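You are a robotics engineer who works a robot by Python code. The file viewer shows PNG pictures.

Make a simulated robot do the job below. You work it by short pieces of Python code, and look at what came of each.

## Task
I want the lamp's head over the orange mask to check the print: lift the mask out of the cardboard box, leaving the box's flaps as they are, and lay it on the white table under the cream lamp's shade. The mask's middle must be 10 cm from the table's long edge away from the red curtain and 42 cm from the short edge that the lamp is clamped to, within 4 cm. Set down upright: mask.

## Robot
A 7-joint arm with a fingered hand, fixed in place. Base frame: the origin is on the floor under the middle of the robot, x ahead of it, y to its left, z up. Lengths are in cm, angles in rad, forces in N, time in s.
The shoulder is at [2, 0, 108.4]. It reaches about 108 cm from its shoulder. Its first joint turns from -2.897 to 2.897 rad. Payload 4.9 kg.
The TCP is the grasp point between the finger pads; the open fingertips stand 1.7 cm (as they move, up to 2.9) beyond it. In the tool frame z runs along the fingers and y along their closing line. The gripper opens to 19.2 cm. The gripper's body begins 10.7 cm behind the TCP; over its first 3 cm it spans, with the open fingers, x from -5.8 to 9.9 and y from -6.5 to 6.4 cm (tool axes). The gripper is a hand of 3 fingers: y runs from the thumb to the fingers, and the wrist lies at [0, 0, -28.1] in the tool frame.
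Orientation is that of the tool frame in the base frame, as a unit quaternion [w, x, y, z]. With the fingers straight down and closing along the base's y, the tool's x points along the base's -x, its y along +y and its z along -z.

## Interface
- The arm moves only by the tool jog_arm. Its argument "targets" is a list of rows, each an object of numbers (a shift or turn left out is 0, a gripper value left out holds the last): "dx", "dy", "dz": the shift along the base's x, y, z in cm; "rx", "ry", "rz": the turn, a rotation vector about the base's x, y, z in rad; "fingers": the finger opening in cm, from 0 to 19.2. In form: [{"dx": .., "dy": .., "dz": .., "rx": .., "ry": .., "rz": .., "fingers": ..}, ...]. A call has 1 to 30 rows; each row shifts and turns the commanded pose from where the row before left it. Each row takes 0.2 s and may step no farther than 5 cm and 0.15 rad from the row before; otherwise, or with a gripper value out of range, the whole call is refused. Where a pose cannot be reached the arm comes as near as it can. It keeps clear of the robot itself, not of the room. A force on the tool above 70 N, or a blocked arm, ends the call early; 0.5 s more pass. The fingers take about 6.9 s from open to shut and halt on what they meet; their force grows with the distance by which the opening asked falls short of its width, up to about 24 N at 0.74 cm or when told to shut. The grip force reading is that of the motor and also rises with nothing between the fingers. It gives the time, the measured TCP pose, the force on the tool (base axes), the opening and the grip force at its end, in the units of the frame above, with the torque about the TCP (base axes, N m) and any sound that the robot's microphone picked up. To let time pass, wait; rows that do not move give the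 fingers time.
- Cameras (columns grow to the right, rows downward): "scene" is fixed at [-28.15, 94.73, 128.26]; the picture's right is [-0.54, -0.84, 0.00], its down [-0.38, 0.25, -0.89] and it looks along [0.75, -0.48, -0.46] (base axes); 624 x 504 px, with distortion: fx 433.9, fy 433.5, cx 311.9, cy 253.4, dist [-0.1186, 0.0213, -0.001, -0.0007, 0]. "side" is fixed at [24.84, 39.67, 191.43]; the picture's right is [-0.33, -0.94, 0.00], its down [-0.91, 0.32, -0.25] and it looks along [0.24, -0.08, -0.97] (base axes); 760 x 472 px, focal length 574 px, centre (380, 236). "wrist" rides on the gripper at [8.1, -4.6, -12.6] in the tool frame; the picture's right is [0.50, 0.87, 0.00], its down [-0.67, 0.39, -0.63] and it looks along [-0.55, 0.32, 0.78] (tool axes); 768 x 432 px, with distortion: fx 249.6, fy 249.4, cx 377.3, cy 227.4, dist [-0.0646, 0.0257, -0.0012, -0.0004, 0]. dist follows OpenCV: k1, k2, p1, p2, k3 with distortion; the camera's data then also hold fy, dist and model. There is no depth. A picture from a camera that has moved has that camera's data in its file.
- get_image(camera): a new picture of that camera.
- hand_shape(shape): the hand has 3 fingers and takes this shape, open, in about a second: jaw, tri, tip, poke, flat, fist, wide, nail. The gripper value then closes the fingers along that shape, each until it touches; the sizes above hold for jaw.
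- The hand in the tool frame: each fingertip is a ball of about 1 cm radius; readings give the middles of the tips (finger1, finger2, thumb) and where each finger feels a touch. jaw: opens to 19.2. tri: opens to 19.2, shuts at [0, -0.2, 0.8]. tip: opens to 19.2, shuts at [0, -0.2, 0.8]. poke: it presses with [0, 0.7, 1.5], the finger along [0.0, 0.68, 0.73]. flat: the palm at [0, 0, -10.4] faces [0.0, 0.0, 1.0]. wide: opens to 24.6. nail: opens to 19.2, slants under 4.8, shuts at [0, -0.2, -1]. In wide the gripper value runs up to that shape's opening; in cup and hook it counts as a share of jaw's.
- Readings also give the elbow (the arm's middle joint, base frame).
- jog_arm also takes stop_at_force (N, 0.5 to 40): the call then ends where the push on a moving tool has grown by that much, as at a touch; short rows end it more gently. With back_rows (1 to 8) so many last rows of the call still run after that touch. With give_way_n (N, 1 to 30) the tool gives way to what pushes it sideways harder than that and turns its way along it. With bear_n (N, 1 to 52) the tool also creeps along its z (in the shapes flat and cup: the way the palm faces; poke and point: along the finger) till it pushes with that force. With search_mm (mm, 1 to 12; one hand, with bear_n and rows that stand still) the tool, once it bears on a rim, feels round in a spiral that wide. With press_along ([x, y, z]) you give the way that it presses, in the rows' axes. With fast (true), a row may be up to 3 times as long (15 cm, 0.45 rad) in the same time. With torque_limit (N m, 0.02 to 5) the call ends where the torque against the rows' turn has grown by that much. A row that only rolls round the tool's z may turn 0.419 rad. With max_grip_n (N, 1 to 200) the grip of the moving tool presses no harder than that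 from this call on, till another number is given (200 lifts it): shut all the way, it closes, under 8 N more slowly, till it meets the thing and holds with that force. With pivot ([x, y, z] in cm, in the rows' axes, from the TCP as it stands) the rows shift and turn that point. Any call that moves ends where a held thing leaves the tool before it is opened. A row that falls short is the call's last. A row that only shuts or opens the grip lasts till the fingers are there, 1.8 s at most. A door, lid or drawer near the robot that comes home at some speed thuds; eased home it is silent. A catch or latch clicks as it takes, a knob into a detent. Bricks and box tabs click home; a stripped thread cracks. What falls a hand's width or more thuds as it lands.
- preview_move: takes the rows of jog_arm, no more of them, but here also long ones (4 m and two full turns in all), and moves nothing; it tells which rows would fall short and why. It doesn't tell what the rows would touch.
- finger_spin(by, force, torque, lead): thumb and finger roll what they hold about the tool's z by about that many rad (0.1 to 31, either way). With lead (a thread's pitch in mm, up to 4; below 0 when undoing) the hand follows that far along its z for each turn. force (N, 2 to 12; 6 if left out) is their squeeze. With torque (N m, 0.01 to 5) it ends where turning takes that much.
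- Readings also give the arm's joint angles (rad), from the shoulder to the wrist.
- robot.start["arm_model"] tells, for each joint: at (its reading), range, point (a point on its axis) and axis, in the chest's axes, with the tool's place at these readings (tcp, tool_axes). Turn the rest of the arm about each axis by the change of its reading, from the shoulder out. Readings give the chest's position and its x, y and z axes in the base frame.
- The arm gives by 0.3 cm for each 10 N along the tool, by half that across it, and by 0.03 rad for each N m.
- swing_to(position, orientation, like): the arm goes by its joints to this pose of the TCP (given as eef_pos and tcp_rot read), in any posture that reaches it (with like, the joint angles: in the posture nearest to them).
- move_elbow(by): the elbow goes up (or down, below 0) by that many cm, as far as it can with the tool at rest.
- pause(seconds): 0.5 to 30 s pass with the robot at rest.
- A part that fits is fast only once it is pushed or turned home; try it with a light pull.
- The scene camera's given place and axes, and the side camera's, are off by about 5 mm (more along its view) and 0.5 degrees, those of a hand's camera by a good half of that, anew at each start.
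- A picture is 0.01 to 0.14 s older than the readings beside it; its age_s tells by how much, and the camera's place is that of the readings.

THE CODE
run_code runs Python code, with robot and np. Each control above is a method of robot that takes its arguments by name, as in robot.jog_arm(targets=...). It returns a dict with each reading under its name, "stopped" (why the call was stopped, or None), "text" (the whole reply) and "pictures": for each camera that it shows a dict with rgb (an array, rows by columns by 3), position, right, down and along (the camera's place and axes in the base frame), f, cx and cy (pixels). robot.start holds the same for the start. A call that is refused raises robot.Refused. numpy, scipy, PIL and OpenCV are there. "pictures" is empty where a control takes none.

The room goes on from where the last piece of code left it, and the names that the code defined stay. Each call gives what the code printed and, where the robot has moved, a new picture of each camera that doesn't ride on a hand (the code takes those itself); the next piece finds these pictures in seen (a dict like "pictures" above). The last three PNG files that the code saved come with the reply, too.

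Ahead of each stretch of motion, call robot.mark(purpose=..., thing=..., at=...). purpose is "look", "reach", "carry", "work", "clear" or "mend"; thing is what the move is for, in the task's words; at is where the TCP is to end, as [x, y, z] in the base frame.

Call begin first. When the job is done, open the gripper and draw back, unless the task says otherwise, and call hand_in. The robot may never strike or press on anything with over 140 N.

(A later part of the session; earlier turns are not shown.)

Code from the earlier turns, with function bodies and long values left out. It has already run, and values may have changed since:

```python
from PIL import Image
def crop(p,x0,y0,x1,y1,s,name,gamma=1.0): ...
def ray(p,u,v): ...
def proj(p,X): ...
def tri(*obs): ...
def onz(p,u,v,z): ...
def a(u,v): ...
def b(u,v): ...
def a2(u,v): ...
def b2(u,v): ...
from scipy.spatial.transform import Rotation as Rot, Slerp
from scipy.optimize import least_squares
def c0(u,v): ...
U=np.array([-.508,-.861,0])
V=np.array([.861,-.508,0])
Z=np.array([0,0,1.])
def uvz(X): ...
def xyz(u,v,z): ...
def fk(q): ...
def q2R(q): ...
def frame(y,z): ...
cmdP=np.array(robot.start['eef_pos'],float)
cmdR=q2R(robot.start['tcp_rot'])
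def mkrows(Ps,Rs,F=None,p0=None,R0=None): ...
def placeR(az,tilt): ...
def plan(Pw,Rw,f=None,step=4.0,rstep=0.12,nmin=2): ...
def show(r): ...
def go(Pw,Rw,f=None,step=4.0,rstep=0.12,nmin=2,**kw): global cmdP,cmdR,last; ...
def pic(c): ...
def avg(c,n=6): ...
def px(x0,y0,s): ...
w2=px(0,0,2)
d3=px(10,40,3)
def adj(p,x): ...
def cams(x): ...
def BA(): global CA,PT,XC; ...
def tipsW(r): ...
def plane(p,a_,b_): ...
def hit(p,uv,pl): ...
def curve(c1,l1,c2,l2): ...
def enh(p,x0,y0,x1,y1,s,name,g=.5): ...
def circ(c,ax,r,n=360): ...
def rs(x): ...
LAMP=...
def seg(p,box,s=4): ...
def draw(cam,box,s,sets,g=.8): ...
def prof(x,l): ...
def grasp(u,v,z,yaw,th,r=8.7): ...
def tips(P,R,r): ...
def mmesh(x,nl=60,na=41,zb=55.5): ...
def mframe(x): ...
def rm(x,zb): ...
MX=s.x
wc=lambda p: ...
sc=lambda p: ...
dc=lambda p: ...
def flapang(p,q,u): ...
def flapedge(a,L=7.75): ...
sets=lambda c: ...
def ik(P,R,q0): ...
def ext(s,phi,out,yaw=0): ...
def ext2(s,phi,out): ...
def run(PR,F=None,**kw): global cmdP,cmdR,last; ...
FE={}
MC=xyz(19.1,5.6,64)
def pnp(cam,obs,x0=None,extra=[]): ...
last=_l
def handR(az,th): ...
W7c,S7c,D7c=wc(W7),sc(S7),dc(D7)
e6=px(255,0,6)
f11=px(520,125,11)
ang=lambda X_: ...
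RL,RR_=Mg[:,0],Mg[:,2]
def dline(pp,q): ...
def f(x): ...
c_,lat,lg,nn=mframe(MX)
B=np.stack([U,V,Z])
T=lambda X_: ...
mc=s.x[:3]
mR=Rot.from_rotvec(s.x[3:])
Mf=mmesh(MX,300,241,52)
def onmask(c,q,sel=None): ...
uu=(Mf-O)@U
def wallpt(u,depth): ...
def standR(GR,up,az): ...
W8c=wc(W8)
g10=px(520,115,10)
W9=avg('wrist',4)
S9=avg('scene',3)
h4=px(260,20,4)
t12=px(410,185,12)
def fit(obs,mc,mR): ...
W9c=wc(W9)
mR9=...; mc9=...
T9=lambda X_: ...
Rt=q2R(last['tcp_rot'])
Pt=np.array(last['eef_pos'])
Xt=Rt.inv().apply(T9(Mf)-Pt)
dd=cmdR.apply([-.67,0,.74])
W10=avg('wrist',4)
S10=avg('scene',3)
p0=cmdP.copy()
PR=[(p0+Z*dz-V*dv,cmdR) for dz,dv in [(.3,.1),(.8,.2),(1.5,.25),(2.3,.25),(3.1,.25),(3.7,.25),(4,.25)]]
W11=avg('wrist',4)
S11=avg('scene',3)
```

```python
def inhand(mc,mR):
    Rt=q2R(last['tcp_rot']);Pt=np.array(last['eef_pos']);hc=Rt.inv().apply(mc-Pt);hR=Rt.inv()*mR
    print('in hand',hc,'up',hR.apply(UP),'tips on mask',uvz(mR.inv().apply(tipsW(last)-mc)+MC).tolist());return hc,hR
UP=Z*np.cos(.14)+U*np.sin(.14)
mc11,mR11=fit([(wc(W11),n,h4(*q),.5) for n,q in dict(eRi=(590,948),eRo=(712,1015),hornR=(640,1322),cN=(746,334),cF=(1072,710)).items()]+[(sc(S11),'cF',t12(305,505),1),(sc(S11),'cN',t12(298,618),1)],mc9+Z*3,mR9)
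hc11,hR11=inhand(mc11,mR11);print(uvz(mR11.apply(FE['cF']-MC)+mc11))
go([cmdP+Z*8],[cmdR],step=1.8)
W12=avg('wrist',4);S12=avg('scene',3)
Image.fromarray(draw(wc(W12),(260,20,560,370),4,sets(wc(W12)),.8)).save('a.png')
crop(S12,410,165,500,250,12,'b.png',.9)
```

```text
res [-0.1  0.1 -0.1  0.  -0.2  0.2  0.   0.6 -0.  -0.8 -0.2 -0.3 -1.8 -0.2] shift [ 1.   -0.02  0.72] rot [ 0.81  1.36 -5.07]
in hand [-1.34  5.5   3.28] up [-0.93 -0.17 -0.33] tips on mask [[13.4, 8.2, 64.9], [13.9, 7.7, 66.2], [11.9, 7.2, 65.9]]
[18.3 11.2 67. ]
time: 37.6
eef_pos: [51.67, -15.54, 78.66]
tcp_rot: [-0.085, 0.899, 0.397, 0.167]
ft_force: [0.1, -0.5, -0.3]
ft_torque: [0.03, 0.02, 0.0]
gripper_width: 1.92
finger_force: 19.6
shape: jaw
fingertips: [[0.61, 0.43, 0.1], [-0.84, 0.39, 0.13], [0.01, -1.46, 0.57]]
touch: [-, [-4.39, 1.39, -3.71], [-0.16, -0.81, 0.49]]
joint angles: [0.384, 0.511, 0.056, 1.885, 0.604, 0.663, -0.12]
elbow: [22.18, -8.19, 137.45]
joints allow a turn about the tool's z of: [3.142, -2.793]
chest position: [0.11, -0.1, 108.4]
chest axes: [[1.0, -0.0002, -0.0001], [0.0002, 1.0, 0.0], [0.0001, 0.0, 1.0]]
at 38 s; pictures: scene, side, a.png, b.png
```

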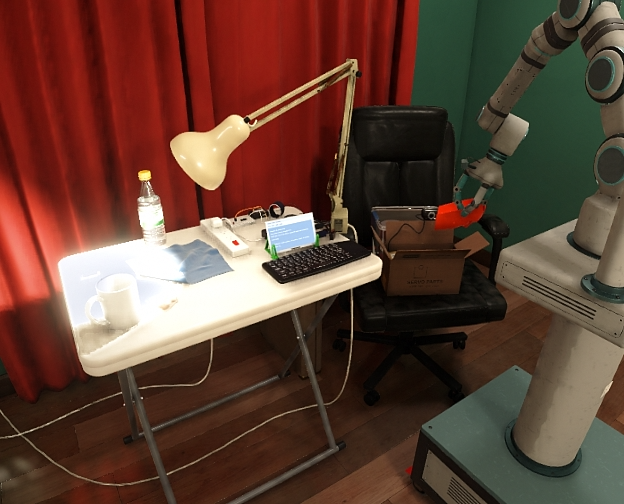

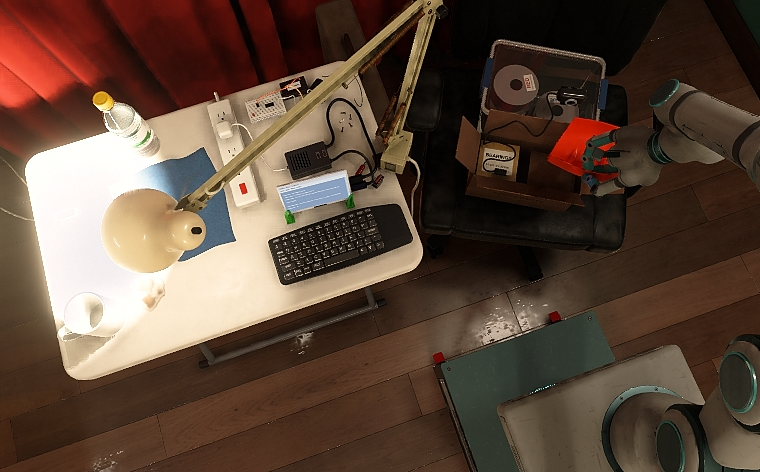

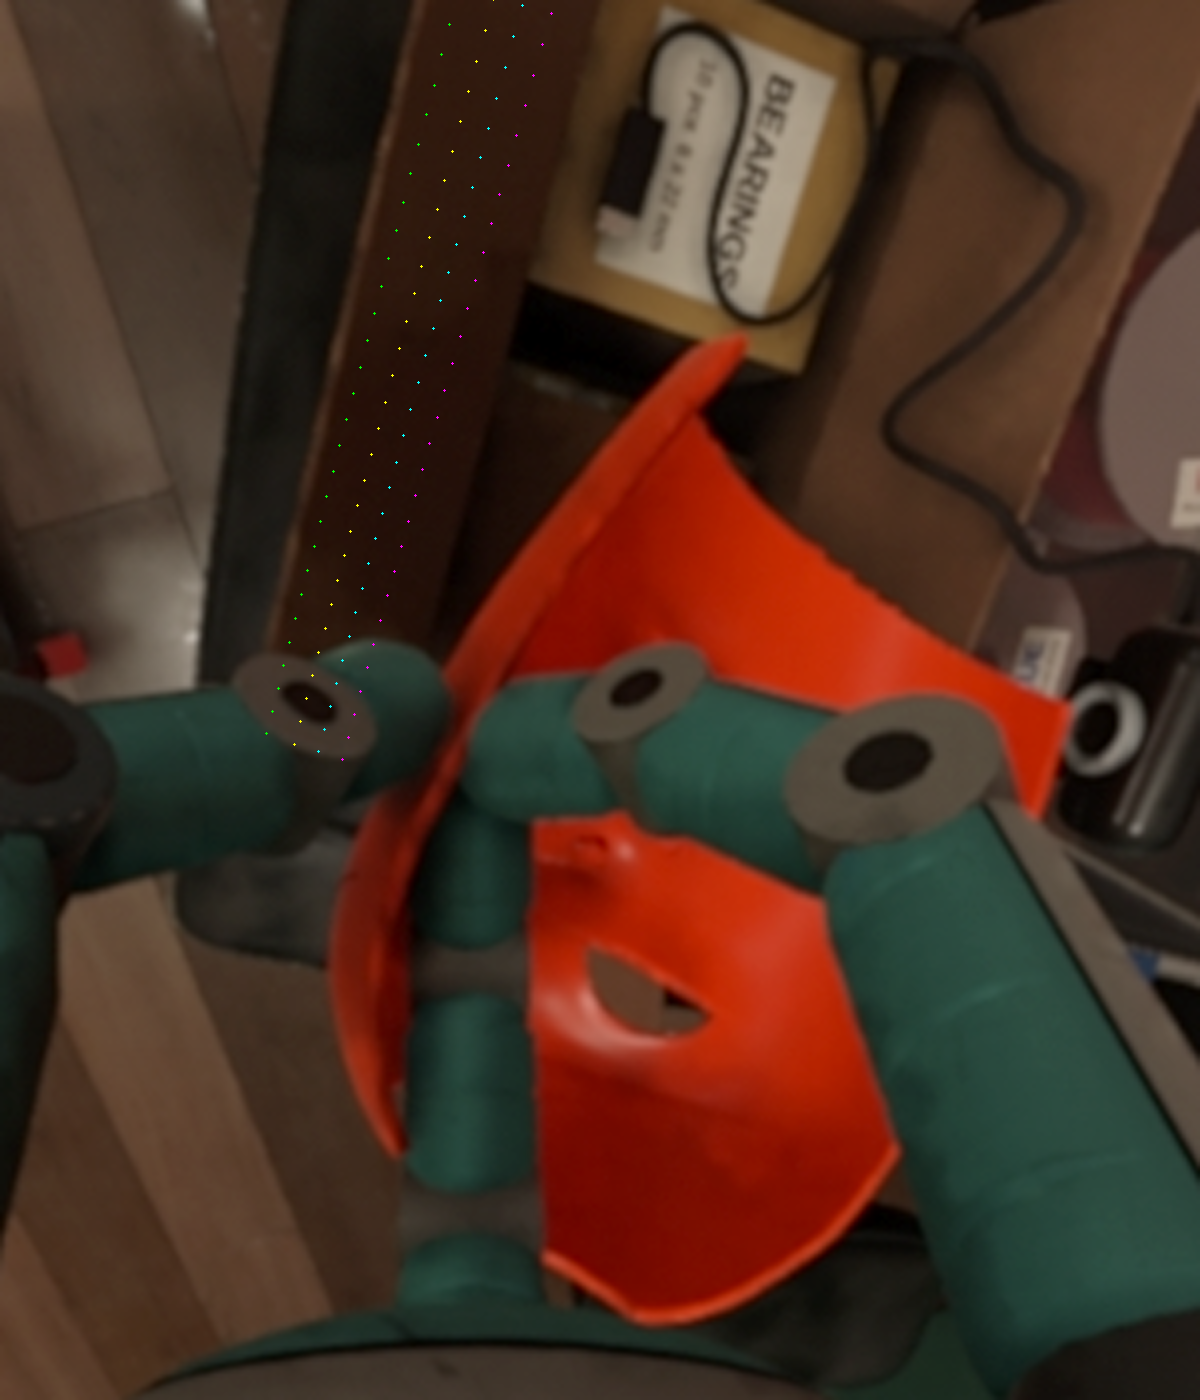

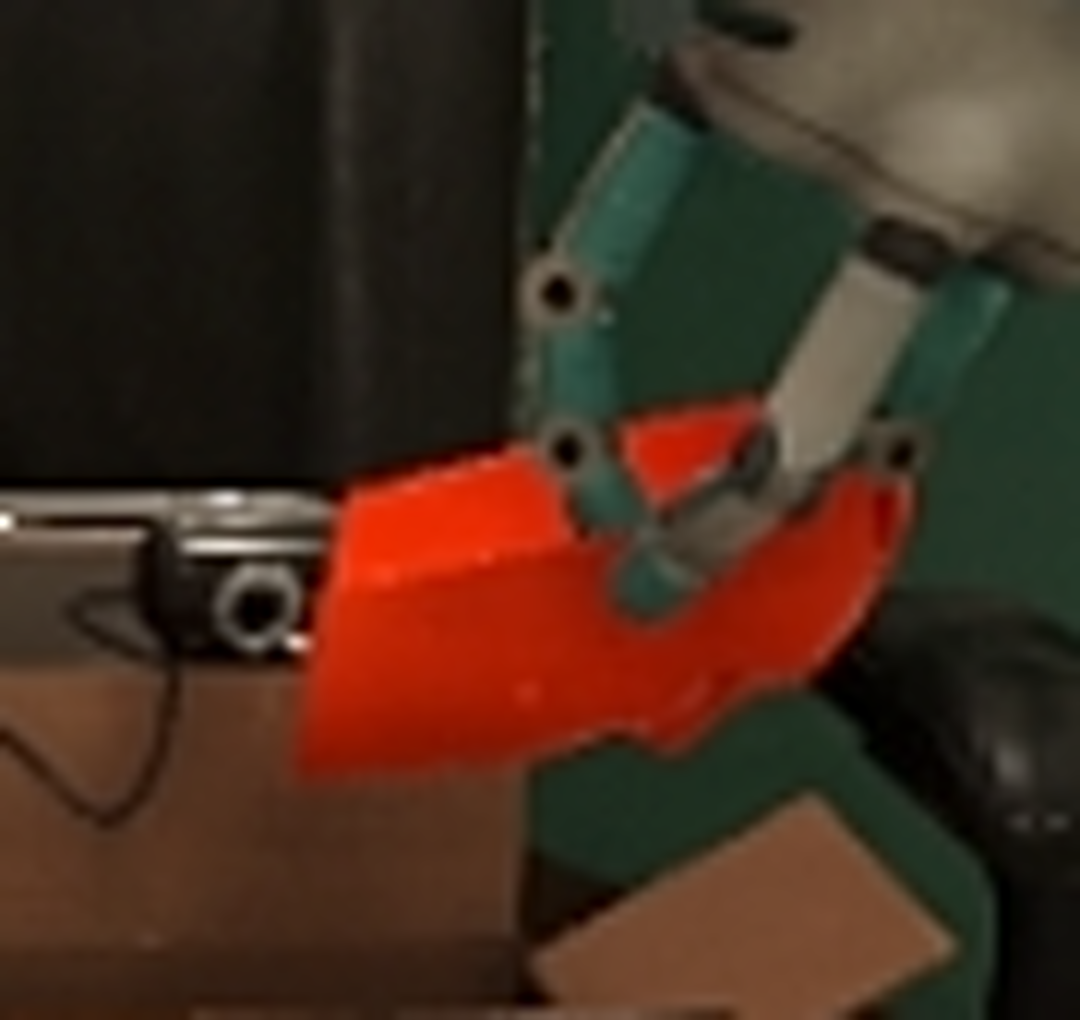

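```python
u12=px(410,165,12)
mc12,mR12=fit([(wc(W12),n,h4(*q),.5) for n,q in dict(eRi=(588,946),eRo=(712,1015),hornR=(640,1322),cN=(744,336),cF=(1070,708)).items()]+[(sc(S12),'cF',u12(345,492),1),(sc(S12),'cN',u12(333,592),1)],mc11+Z*8,mR11)
hc,hR=inhand(mc12,mR12)
# chin point of the base from the profile view
T=lambda X_:mR12.apply(X_-MC)+mc12
chin=mR12.inv().apply(hit(sc(S12),u12(297,780),(T(xyz(18.8,0,56.6)),mR12.apply(lat)))-mc12)+MC;print('chin',uvz(chin),onmask(sc(S12),u12(297,780)),onmask(sc(S12),u12(310,690),uu<16))
BP=np.array([FE['cF'],FE['cN'],xyz(22.8,2,56.2),xyz(20.8,.1,56.2),xyz(14.7,1.2,57.2),xyz(23.3,2.9,56),xyz(13,3.7,57.6),chin])
UP=np.linalg.svd(BP-BP.mean(0))[2][2];UP*=np.sign(UP[2]);print('base normal',B@UP,(BP-BP.mean(0))@UP)
Mb=mmesh(MX,50,31,52);Mb=Mb[(Mb-BP.mean(0))@UP>-.05]
Mh=hR.apply(Mb-MC)+hc
def standpose(az,hc,hR):
    R=Rot.align_vectors([Z],[hR.apply(UP)])[0];t=R.apply([0,0,1]);R=Rot.from_rotvec(Z*(np.radians(az)-np.arctan2(t[1],t[0])))*R
    c=R.apply(hR.apply(xyz(19.1,5.3,63.8)-MC)+hc);b=R.apply(hR.apply(BP.mean(0)-MC)+hc)
    return np.array([54.2-c[0],64.2-c[1],74-b[2]]),R
PP,RP=standpose(15,hc,hR);print(PP,RP.apply([0,0,1]),'cam',PP+RP.apply([8.1,-4.6,-12.6]))
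Xp=PP+RP.apply(Mh);print(Xp.min(0),Xp.max(0),Xp.mean(0))
qa=np.array(last['joint angles']);qb,e=ik(PP+Z*2,RP,np.array([-1.1,.6,.3,1.8,-2.3,.9,1.2]));print(qb,e)
Rw=[Rot.from_matrix(fk(qa+(qb-qa)*t)[1]) for t in [.25,.5,.75]]+[RP]
Pw=[[48,1,86.5],[45,22,90.5],[46,43,89.5],PP+[-.3,-.1,2]]
Ps,Rs,_=plan(Pw,Rw,step=4,rstep=.13);print(len(Ps))
q=qa
for p,R in zip(Ps,Rs):
    q,e=ik(p,R,q);Xm=p+R.apply(Mh);print(p,q,round(e,1),'maxx',Xm[:,0].max().round(1),'z',Xm[:,2].min().round(1),Xm[:,2].max().round(1),'lamp',np.linalg.norm(Xm[::7,None]-LAMP[None,::3],axis=2).min().round(1))
print(robot.preview_move(targets=mkrows(Ps,Rs))['text'])
```

```text
res [ 0.1  0.3 -0.2  0.  -0.3  0.1 -0.   0.5 -0.  -0.6 -0.6 -0.1 -1.5 -0.3] shift [0.06 0.06 0.01] rot [-0.16 -0.04  0.02]
in hand [-1.33  5.35  3.34] up [-0.93 -0.17 -0.33] tips on mask [[13.6, 8.3, 64.9], [14.0, 7.8, 66.2], [12.1, 7.3, 65.8]]
chin [18.9 -1.1 56.8] (array([17.5, -0.3, 56.9]), np.float64(0.54)) (array([13.7,  2.4, 57.6]), np.float64(0.03))
base normal [0.14 0.02 0.99] [-0.02 -0.1   0.12 -0.21 -0.06  0.01  0.15  0.09]
[52.19 57.98 82.23] [ 0.9   0.24 -0.35] cam [39.89 48.53 80.  ]
[47.42 56.96 73.95] [59.71 70.55 89.3 ] [54.49 64.51 81.98]
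[-1.06  0.75  0.27  1.68 -2.15  0.92  0.99] 6.613391892474172e-05
27
[ 51.45 -14.57  79.03] [ 0.35  0.49  0.05  1.9   0.57  0.66 -0.1 ] 0.0 maxx 65.1 z 69.3 81.6 lamp 74.2
[ 51.04 -12.86  80.  ] [ 0.29  0.46  0.05  1.93  0.48  0.67 -0.04] 0.0 maxx 64.8 z 70.0 82.9 lamp 72.1
[ 50.44 -10.27  81.43] [0.2  0.42 0.04 1.97 0.35 0.69 0.06] 0.0 maxx 64.2 z 71.0 84.8 lamp 69.1
[49.83 -7.62 82.82] [0.11 0.38 0.03 2.   0.23 0.72 0.15] 0.0 maxx 63.4 z 71.9 86.6 lamp 66.1
[49.22 -4.87 84.14] [0.01 0.35 0.02 2.02 0.12 0.76 0.23] 0.0 maxx 62.6 z 72.8 88.4 lamp 63.3
[48.61 -2.01 85.38] [-0.09  0.33  0.01  2.03  0.03  0.82  0.29] 0.0 maxx 61.6 z 73.6 89.9 lamp 60.4
[48.    1.01 86.5 ] [-0.19  0.33  0.01  2.03 -0.04  0.89  0.34] 0.0 maxx 60.6 z 74.3 91.3 lamp 57.7
[47.38  4.21 87.5 ] [-0.31  0.3   0.01  2.05 -0.13  0.91  0.41] 0.0 maxx 59.9 z 75.2 92.7 lamp 55.0
[46.79  7.56 88.37] [-0.43  0.29  0.01  2.06 -0.22  0.94  0.48] 0.0 maxx 59.3 z 76.0 93.9 lamp 52.3
[46.23 11.02 89.1 ] [-0.54  0.3   0.01  2.06 -0.29  0.98  0.54] 0.0 maxx 58.8 z 76.7 94.9 lamp 49.0
[45.74 14.58 89.7 ] [-0.65  0.32  0.01  2.03 -0.35  1.03  0.58] 0.0 maxx 58.3 z 77.3 95.8 lamp 45.1
[45.32 18.19 90.16] [-0.75  0.36  0.    1.99 -0.41  1.08  0.6 ] 0.0 maxx 57.8 z 77.7 96.4 lamp 40.9
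[45.01 21.82 90.49] [-0.84  0.42  0.    1.94 -0.46  1.14  0.61] 0.0 maxx 57.4 z 78.1 96.8 lamp 36.3
[44.82 25.44 90.67] [-0.93  0.45  0.    1.92 -0.54  1.15  0.63] 0.0 maxx 57.0 z 78.5 97.2 lamp 31.6
[44.76 29.01 90.73] [-1.01  0.48  0.01  1.89 -0.61  1.17  0.65] 0.0 maxx 56.6 z 78.9 97.4 lamp 27.2
[44.82 32.49 90.65] [-1.07  0.53  0.01  1.86 -0.69  1.18  0.66] 0.0 maxx 56.3 z 79.1 97.4 lamp 22.8
[45.02 35.85 90.45] [-1.12  0.57  0.02  1.82 -0.78  1.18  0.66] 0.0 maxx 56.0 z 79.2 97.2 lamp 18.8
[45.35 39.05 90.12] [-1.16  0.62  0.02  1.79 -0.87  1.18  0.66] 0.0 maxx 55.8 z 79.2 96.9 lamp 15.5
[45.81 42.04 89.68] [-1.2   0.67  0.03  1.76 -0.97  1.18  0.65] 0.0 maxx 55.7 z 79.0 96.5 lamp 12.8
[46.41 44.8  89.12] [-1.21  0.69  0.05  1.75 -1.08  1.14  0.67] 0.0 maxx 55.9 z 78.8 96.0 lamp 10.7
[47.13 47.33 88.46] [-1.22  0.7   0.07  1.77 -1.22  1.09  0.7 ] 0.0 maxx 56.2 z 78.5 95.5 lamp 9.2
[47.96 49.67 87.72] [-1.21  0.71  0.09  1.78 -1.37  1.04  0.75] 0.0 maxx 56.8 z 78.1 94.9 lamp 8.2
[48.87 51.85 86.9 ] [-1.18  0.72  0.11  1.78 -1.55  1.    0.81] 0.0 maxx 57.4 z 77.6 94.1 lamp 7.6
[49.84 53.93 86.04] [-1.15  0.74  0.13  1.78 -1.74  0.97  0.88] 0.0 maxx 58.1 z 77.1 93.2 lamp 7.6
[50.85 55.92 85.15] [-1.11  0.76  0.15  1.77 -1.94  0.94  0.94] 0.0 maxx 58.8 z 76.5 92.3 lamp 7.8
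[51.54 57.23 84.54] [-1.08  0.78  0.17  1.75 -2.08  0.93  0.99] 0.0 maxx 59.2 z 76.1 91.6 lamp 8.2
[51.89 57.88 84.23] [-1.06  0.79  0.17  1.74 -2.15  0.93  1.01] 0.0 maxx 59.4 z 76.0 91.3 lamp 8.4
every row is in reach
fingertips at the last pose, as now bent (base frame): [[51.8, 58.1, 83.7], [52.3, 58.5, 85.0], [52.9, 56.6, 84.4]]
at 38 s; pictures: scene, side
```

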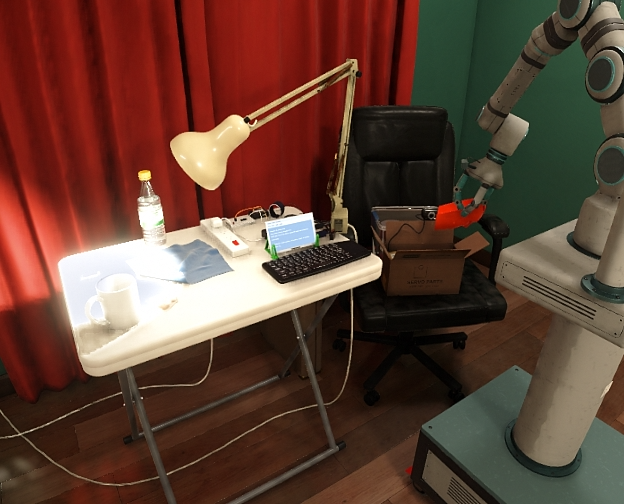

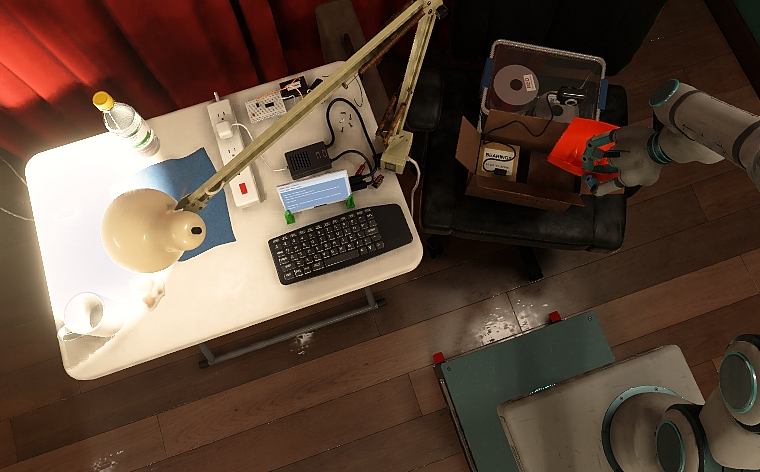

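```python
Pw=[[48,1,88.5],[45,22,93],[46,43,91.3],PP+[-.2,0,2]]
Ps,Rs,_=plan(Pw,Rw,step=3.8,rstep=.125);print(len(Ps))
robot.mark(purpose='carry',thing='orange mask',at=PP.tolist())
go(Pw,Rw,step=3.8,rstep=.125)
W13=avg('wrist',4);S13=avg('scene',4);D13=avg('side',4)
crop(W13,260,20,560,370,4,'a.png',1)
crop(S13,170,195,310,320,8,'b.png',1.1)
crop(D13,130,210,290,350,7,'c.png',1.1)
```

```text
28
time: 43.7
eef_pos: [51.98, 57.92, 84.27]
tcp_rot: [0.567, -0.181, 0.803, 0.023]
ft_force: [-0.3, -0.1, -1.4]
ft_torque: [-0.08, 0.03, -0.01]
gripper_width: 1.88
finger_force: 20.6
shape: jaw
fingertips: [[0.57, 0.37, 0.2], [-0.65, 0.44, 0.18], [0.01, -1.46, 0.57]]
touch: [-, [-4.29, 1.43, -3.59], [0.04, -0.82, 0.48]]
joint angles: [-1.054, 0.824, 0.099, 1.784, -2.161, 0.929, 1.007]
elbow: [17.14, 26.15, 128.19]
joints allow a turn about the tool's z of: [1.92, -4.014]
chest position: [0.1, -0.09, 108.4]
chest axes: [[1.0, -0.0002, 0.0], [0.0002, 1.0, -0.0001], [0.0, 0.0001, 1.0]]
at 44 s; pictures: scene, side, a.png, b.png, c.png
```

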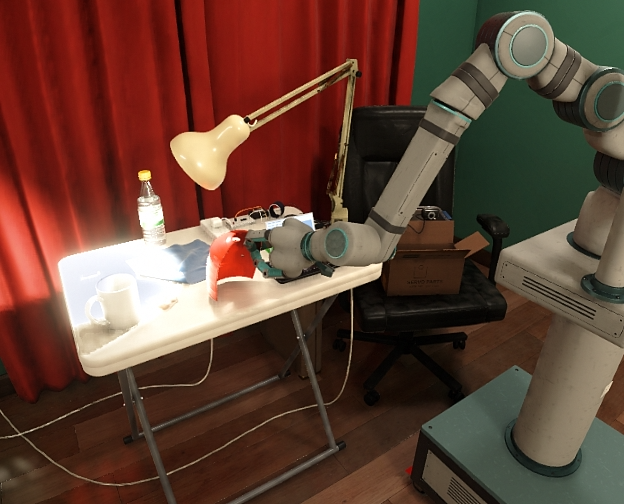

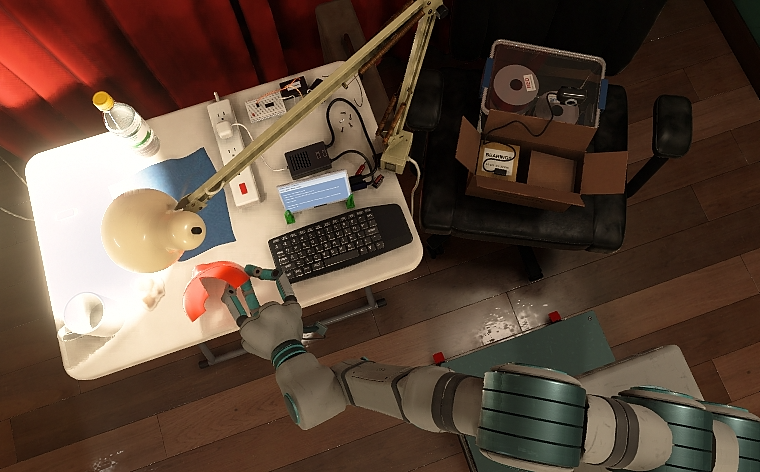

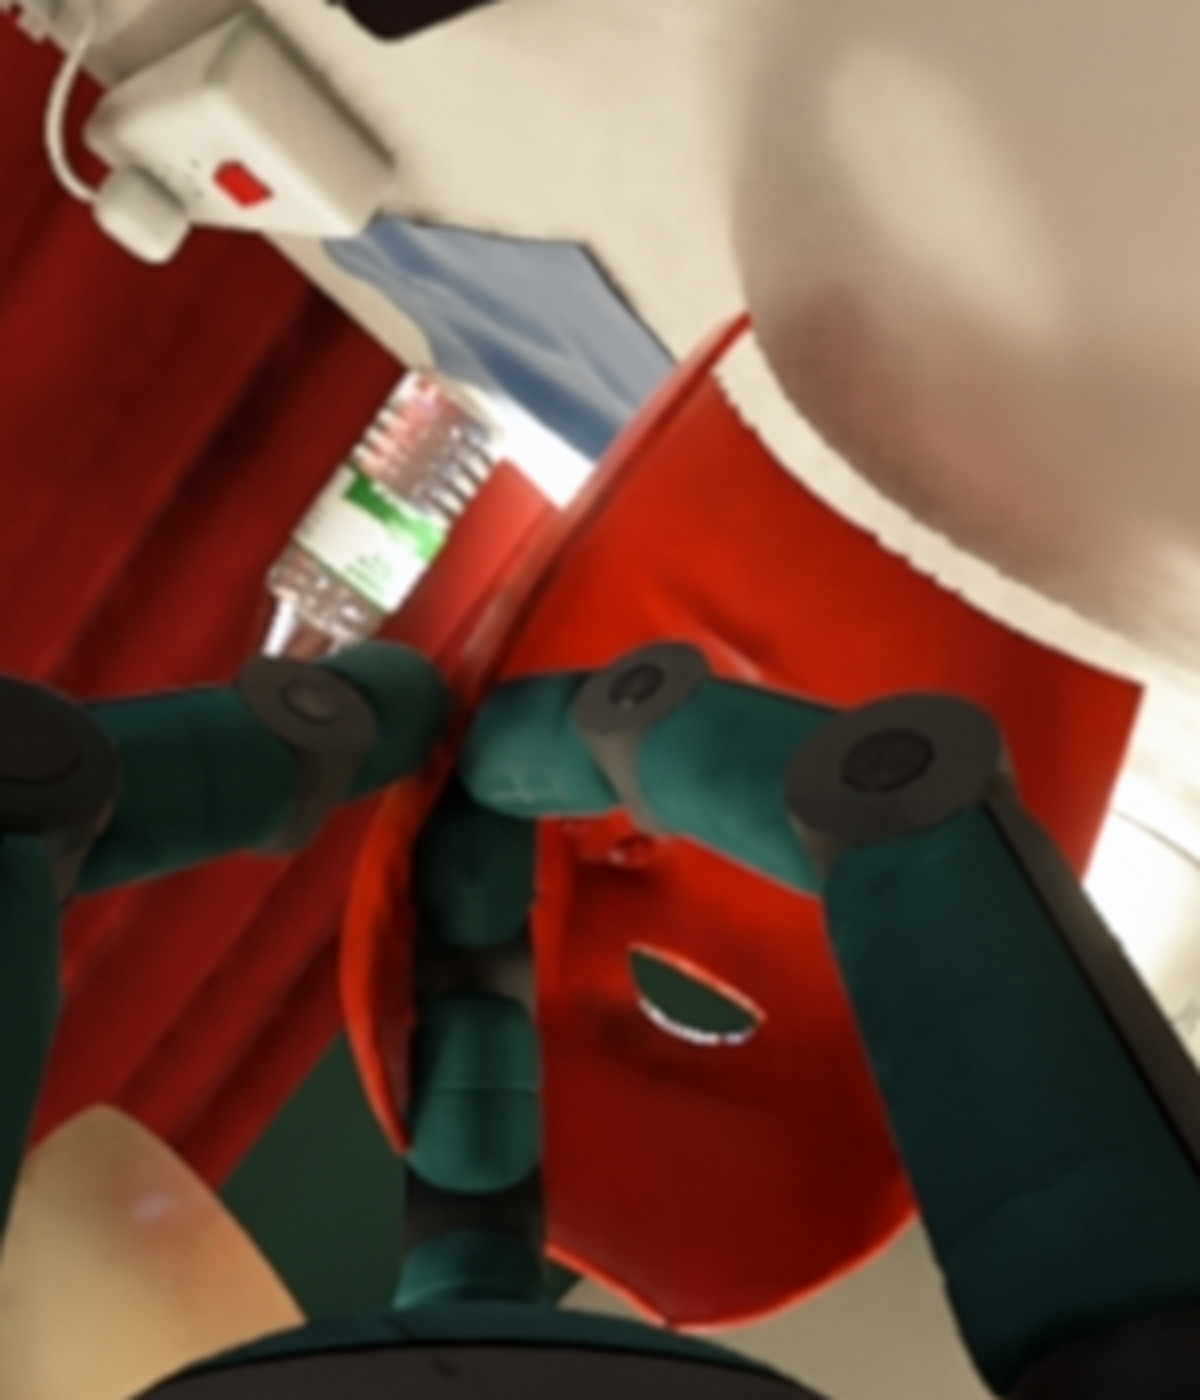

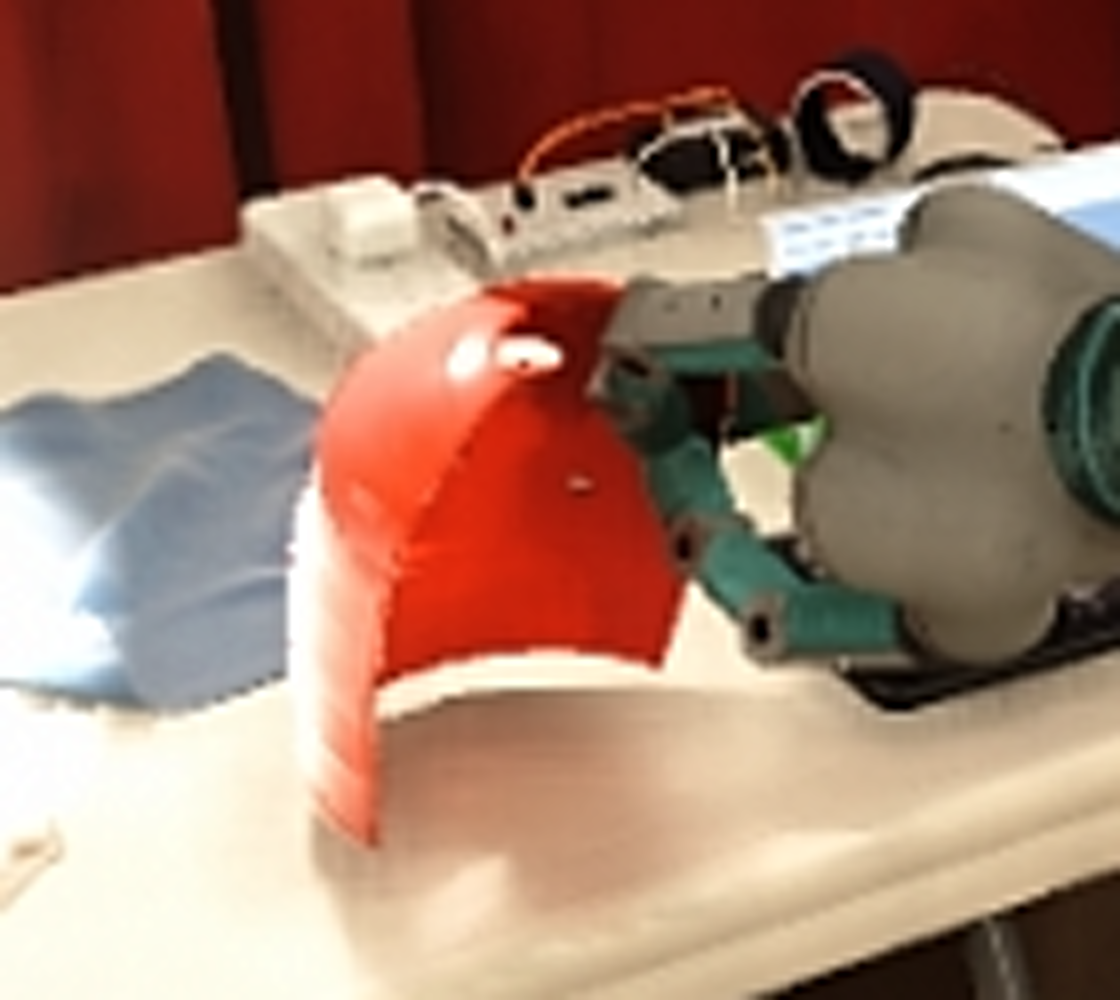

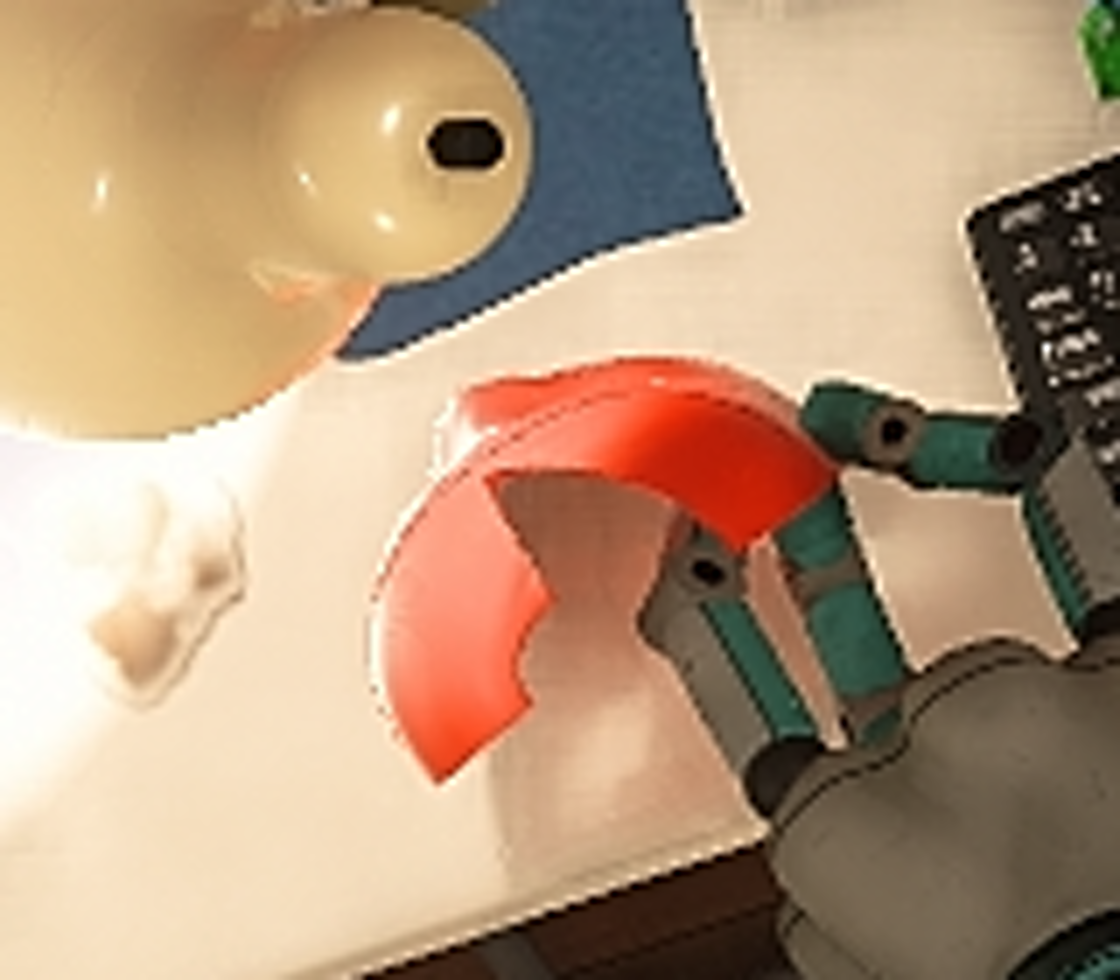

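```python
k8=px(170,195,8);k7=px(130,210,7)
Wc,Sc2,Dc2=wc(W13),sc(S13),dc(D13)
Rt=q2R(last['tcp_rot']);Pt=np.array(last['eef_pos'])
mc13,mR13=fit([(Wc,n,h4(*q),.5) for n,q in dict(eRi=(630,945),eRo=(765,1018),hornR=(668,1324),cN=(750,316),cF=(1143,686)).items()]+[(Sc2,'cF',k8(375,850),1),(Sc2,'cN',k8(663,670),1)]+[(Dc2,n,k7(*q),1) for n,q in dict(notch=(487,475),hornRt=(553,598),hornR=(533,705),hornL=(740,555)).items()],Pt+Rt.apply(hc),Rt*hR)
hc,hR=inhand(mc13,mR13)
T=lambda X_:mR13.apply(X_-MC)+mc13
print('up',mR13.apply(UP),'base',T(BP))
print(tri((Wc,*h4(750,316)),(Sc2,*k8(663,670))),tri((Wc,*h4(1143,686)),(Sc2,*k8(375,850))))
print('cloth',tri((Wc,*h4(582,243)),(Dc2,*k7(745,215))))
CA['Wc']=Wc;CA['Sc2']=Sc2
l2=np.array([k8(*q) for q in [(380,688),(440,662),(500,651),(560,649),(620,656),(663,670)]]);t=np.linspace(0,5,200);L=np.stack([np.interp(t,range(6),l2[:,k]) for k in (0,1)],1)
for q in [(712,368),(770,455),(850,520)]: print(min([tri((Wc,*h4(*q)),(Sc2,*m)) for m in L],key=lambda x:x[1][0]))
for n,x in [('front1',(260,1015)),('front2',(700,872)),('front3',(1200,697)),('right1',(1232,600)),('right2',(1165,420)),('right3',(1060,135))]: print(n,onz(CA['D'],*d3(*x),72.8).round(1))
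print('edge from scene',[onz(Sc2,*k8(*q),74).round(1) for q in [(500,960),(1000,810)]])
PP,RP=standpose(15,hc,hR);print(PP,np.degrees((RP*cmdR.inv()).as_rotvec()),cmdP)
Xp=PP+RP.apply(hR.apply(Mb-MC)+hc);print((Xp.min(0)+Xp.max(0))/2,Xp.mean(0))
```

```text
res [ 0.3  0.4 -0.5  0.1 -1.   0.5 -0.4 -0.6  0.  -0.6  0.1  0.6 -2.2  0.7
 -0.   0.   0.3 -0.6 -0.8  0.3 -0.2  0.9] shift [ 0.28 -0.71 -0.8 ] rot [ 0.52 -3.32  7.17]
in hand [-0.41  5.83  2.98] up [-0.94 -0.12 -0.32] tips on mask [[13.6, 8.2, 65.4], [14.0, 7.8, 66.5], [12.0, 7.5, 66.2]]
up [0.02 0.06 1.  ] base [[50.22 68.88 74.94]
 [54.27 58.47 75.42]
 [54.94 69.22 74.98]
 [57.26 67.76 74.7 ]
 [57.75 61.52 75.22]
 [53.94 69.49 74.87]
 [55.78 59.23 75.6 ]
 [58.96 66.22 75.06]]
(array([53.7, 58.1, 75.8]), [0.05, 0.05]) (array([50.2, 68.9, 75.1]), [0.05, 0.05])
cloth (array([62.6, 59.2, 73.9]), [0.04, 0.04])
(array([60.5, 62.9, 74.1]), [0.0, 0.0])
(array([58.9, 64.7, 74.9]), [0.0, 0.0])
(array([50.5, 59.6, 77.7]), [0.09, 0.09])
front1 [44.7 93.5 72.8]
front2 [44.2 63.1 72.8]
front3 [44.4 26.8 72.8]
right1 [50.2 22.3 72.8]
right2 [64.5 22.2 72.8]
right3 [88.8 22.1 72.8]
edge from scene [array([44.9, 67.5, 74. ]), array([44. , 52.2, 74. ])]
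[52.81 57.77 82.66] [ 3.18 -1.04 -1.01] [51.99 57.98 84.23]
[53.37 63.51 81.62] [54.45 64.54 81.98]
at 44 s; pictures: none, as the robot has not moved
```

```python
PP=PP+[.3,.1,0];p0=cmdP.copy();sl=Slerp([0,1],Rot.concatenate([cmdR,RP]))
PR=[]
for k,z in [(.15,84.1),(.45,83.85),(.8,83.55),(1,83.25),(1,83.0),(1,82.8),(1,82.65),(1,82.5),(1,82.38),(1,82.26),(1,82.14),(1,82.02),(1,81.9)]:
    p=p0+(PP-p0)*k;p[2]=z;PR.append((p,sl(k)))
robot.mark(purpose='carry',thing='orange mask',at=[PP[0],PP[1],82.3])
run(PR,stop_at_force=3)
W14=avg('wrist',4);S14=avg('scene',4);D14=avg('side',4)
crop(W14,260,20,560,370,4,'a.png',1)
crop(S14,170,195,310,320,8,'b.png',1.1)
crop(D14,130,210,290,350,7,'c.png',1.1)
```

```text
time: 46.6
eef_pos: [53.17, 58.03, 82.38]
tcp_rot: [0.58, -0.158, 0.798, 0.04]
ft_force: [-0.2, 0.0, 0.7]
ft_torque: [-0.04, 0.01, 0.01]
gripper_width: 1.84
finger_force: 20.2
shape: jaw
fingertips: [[0.6, 0.39, 0.12], [-0.84, 0.42, 0.22], [0.01, -1.46, 0.57]]
touch: [-, [-4.26, 1.43, -3.69], [-0.07, -0.81, 0.5]]
joint angles: [-1.037, 0.881, 0.117, 1.73, -2.21, 0.965, 1.096]
elbow: [17.57, 26.88, 126.48]
joints allow a turn about the tool's z of: [1.92, -4.014]
chest position: [0.1, -0.09, 108.4]
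chest axes: [[1.0, -0.0002, 0.0], [0.0002, 1.0, -0.0001], [0.0, 0.0001, 1.0]]
stopped in row 12: the force on the tool changed by as much as was asked; the commanded pose now lies on the row's line, as far along as the tool got
at 47 s; pictures: scene, side, a.png, b.png, c.png
```

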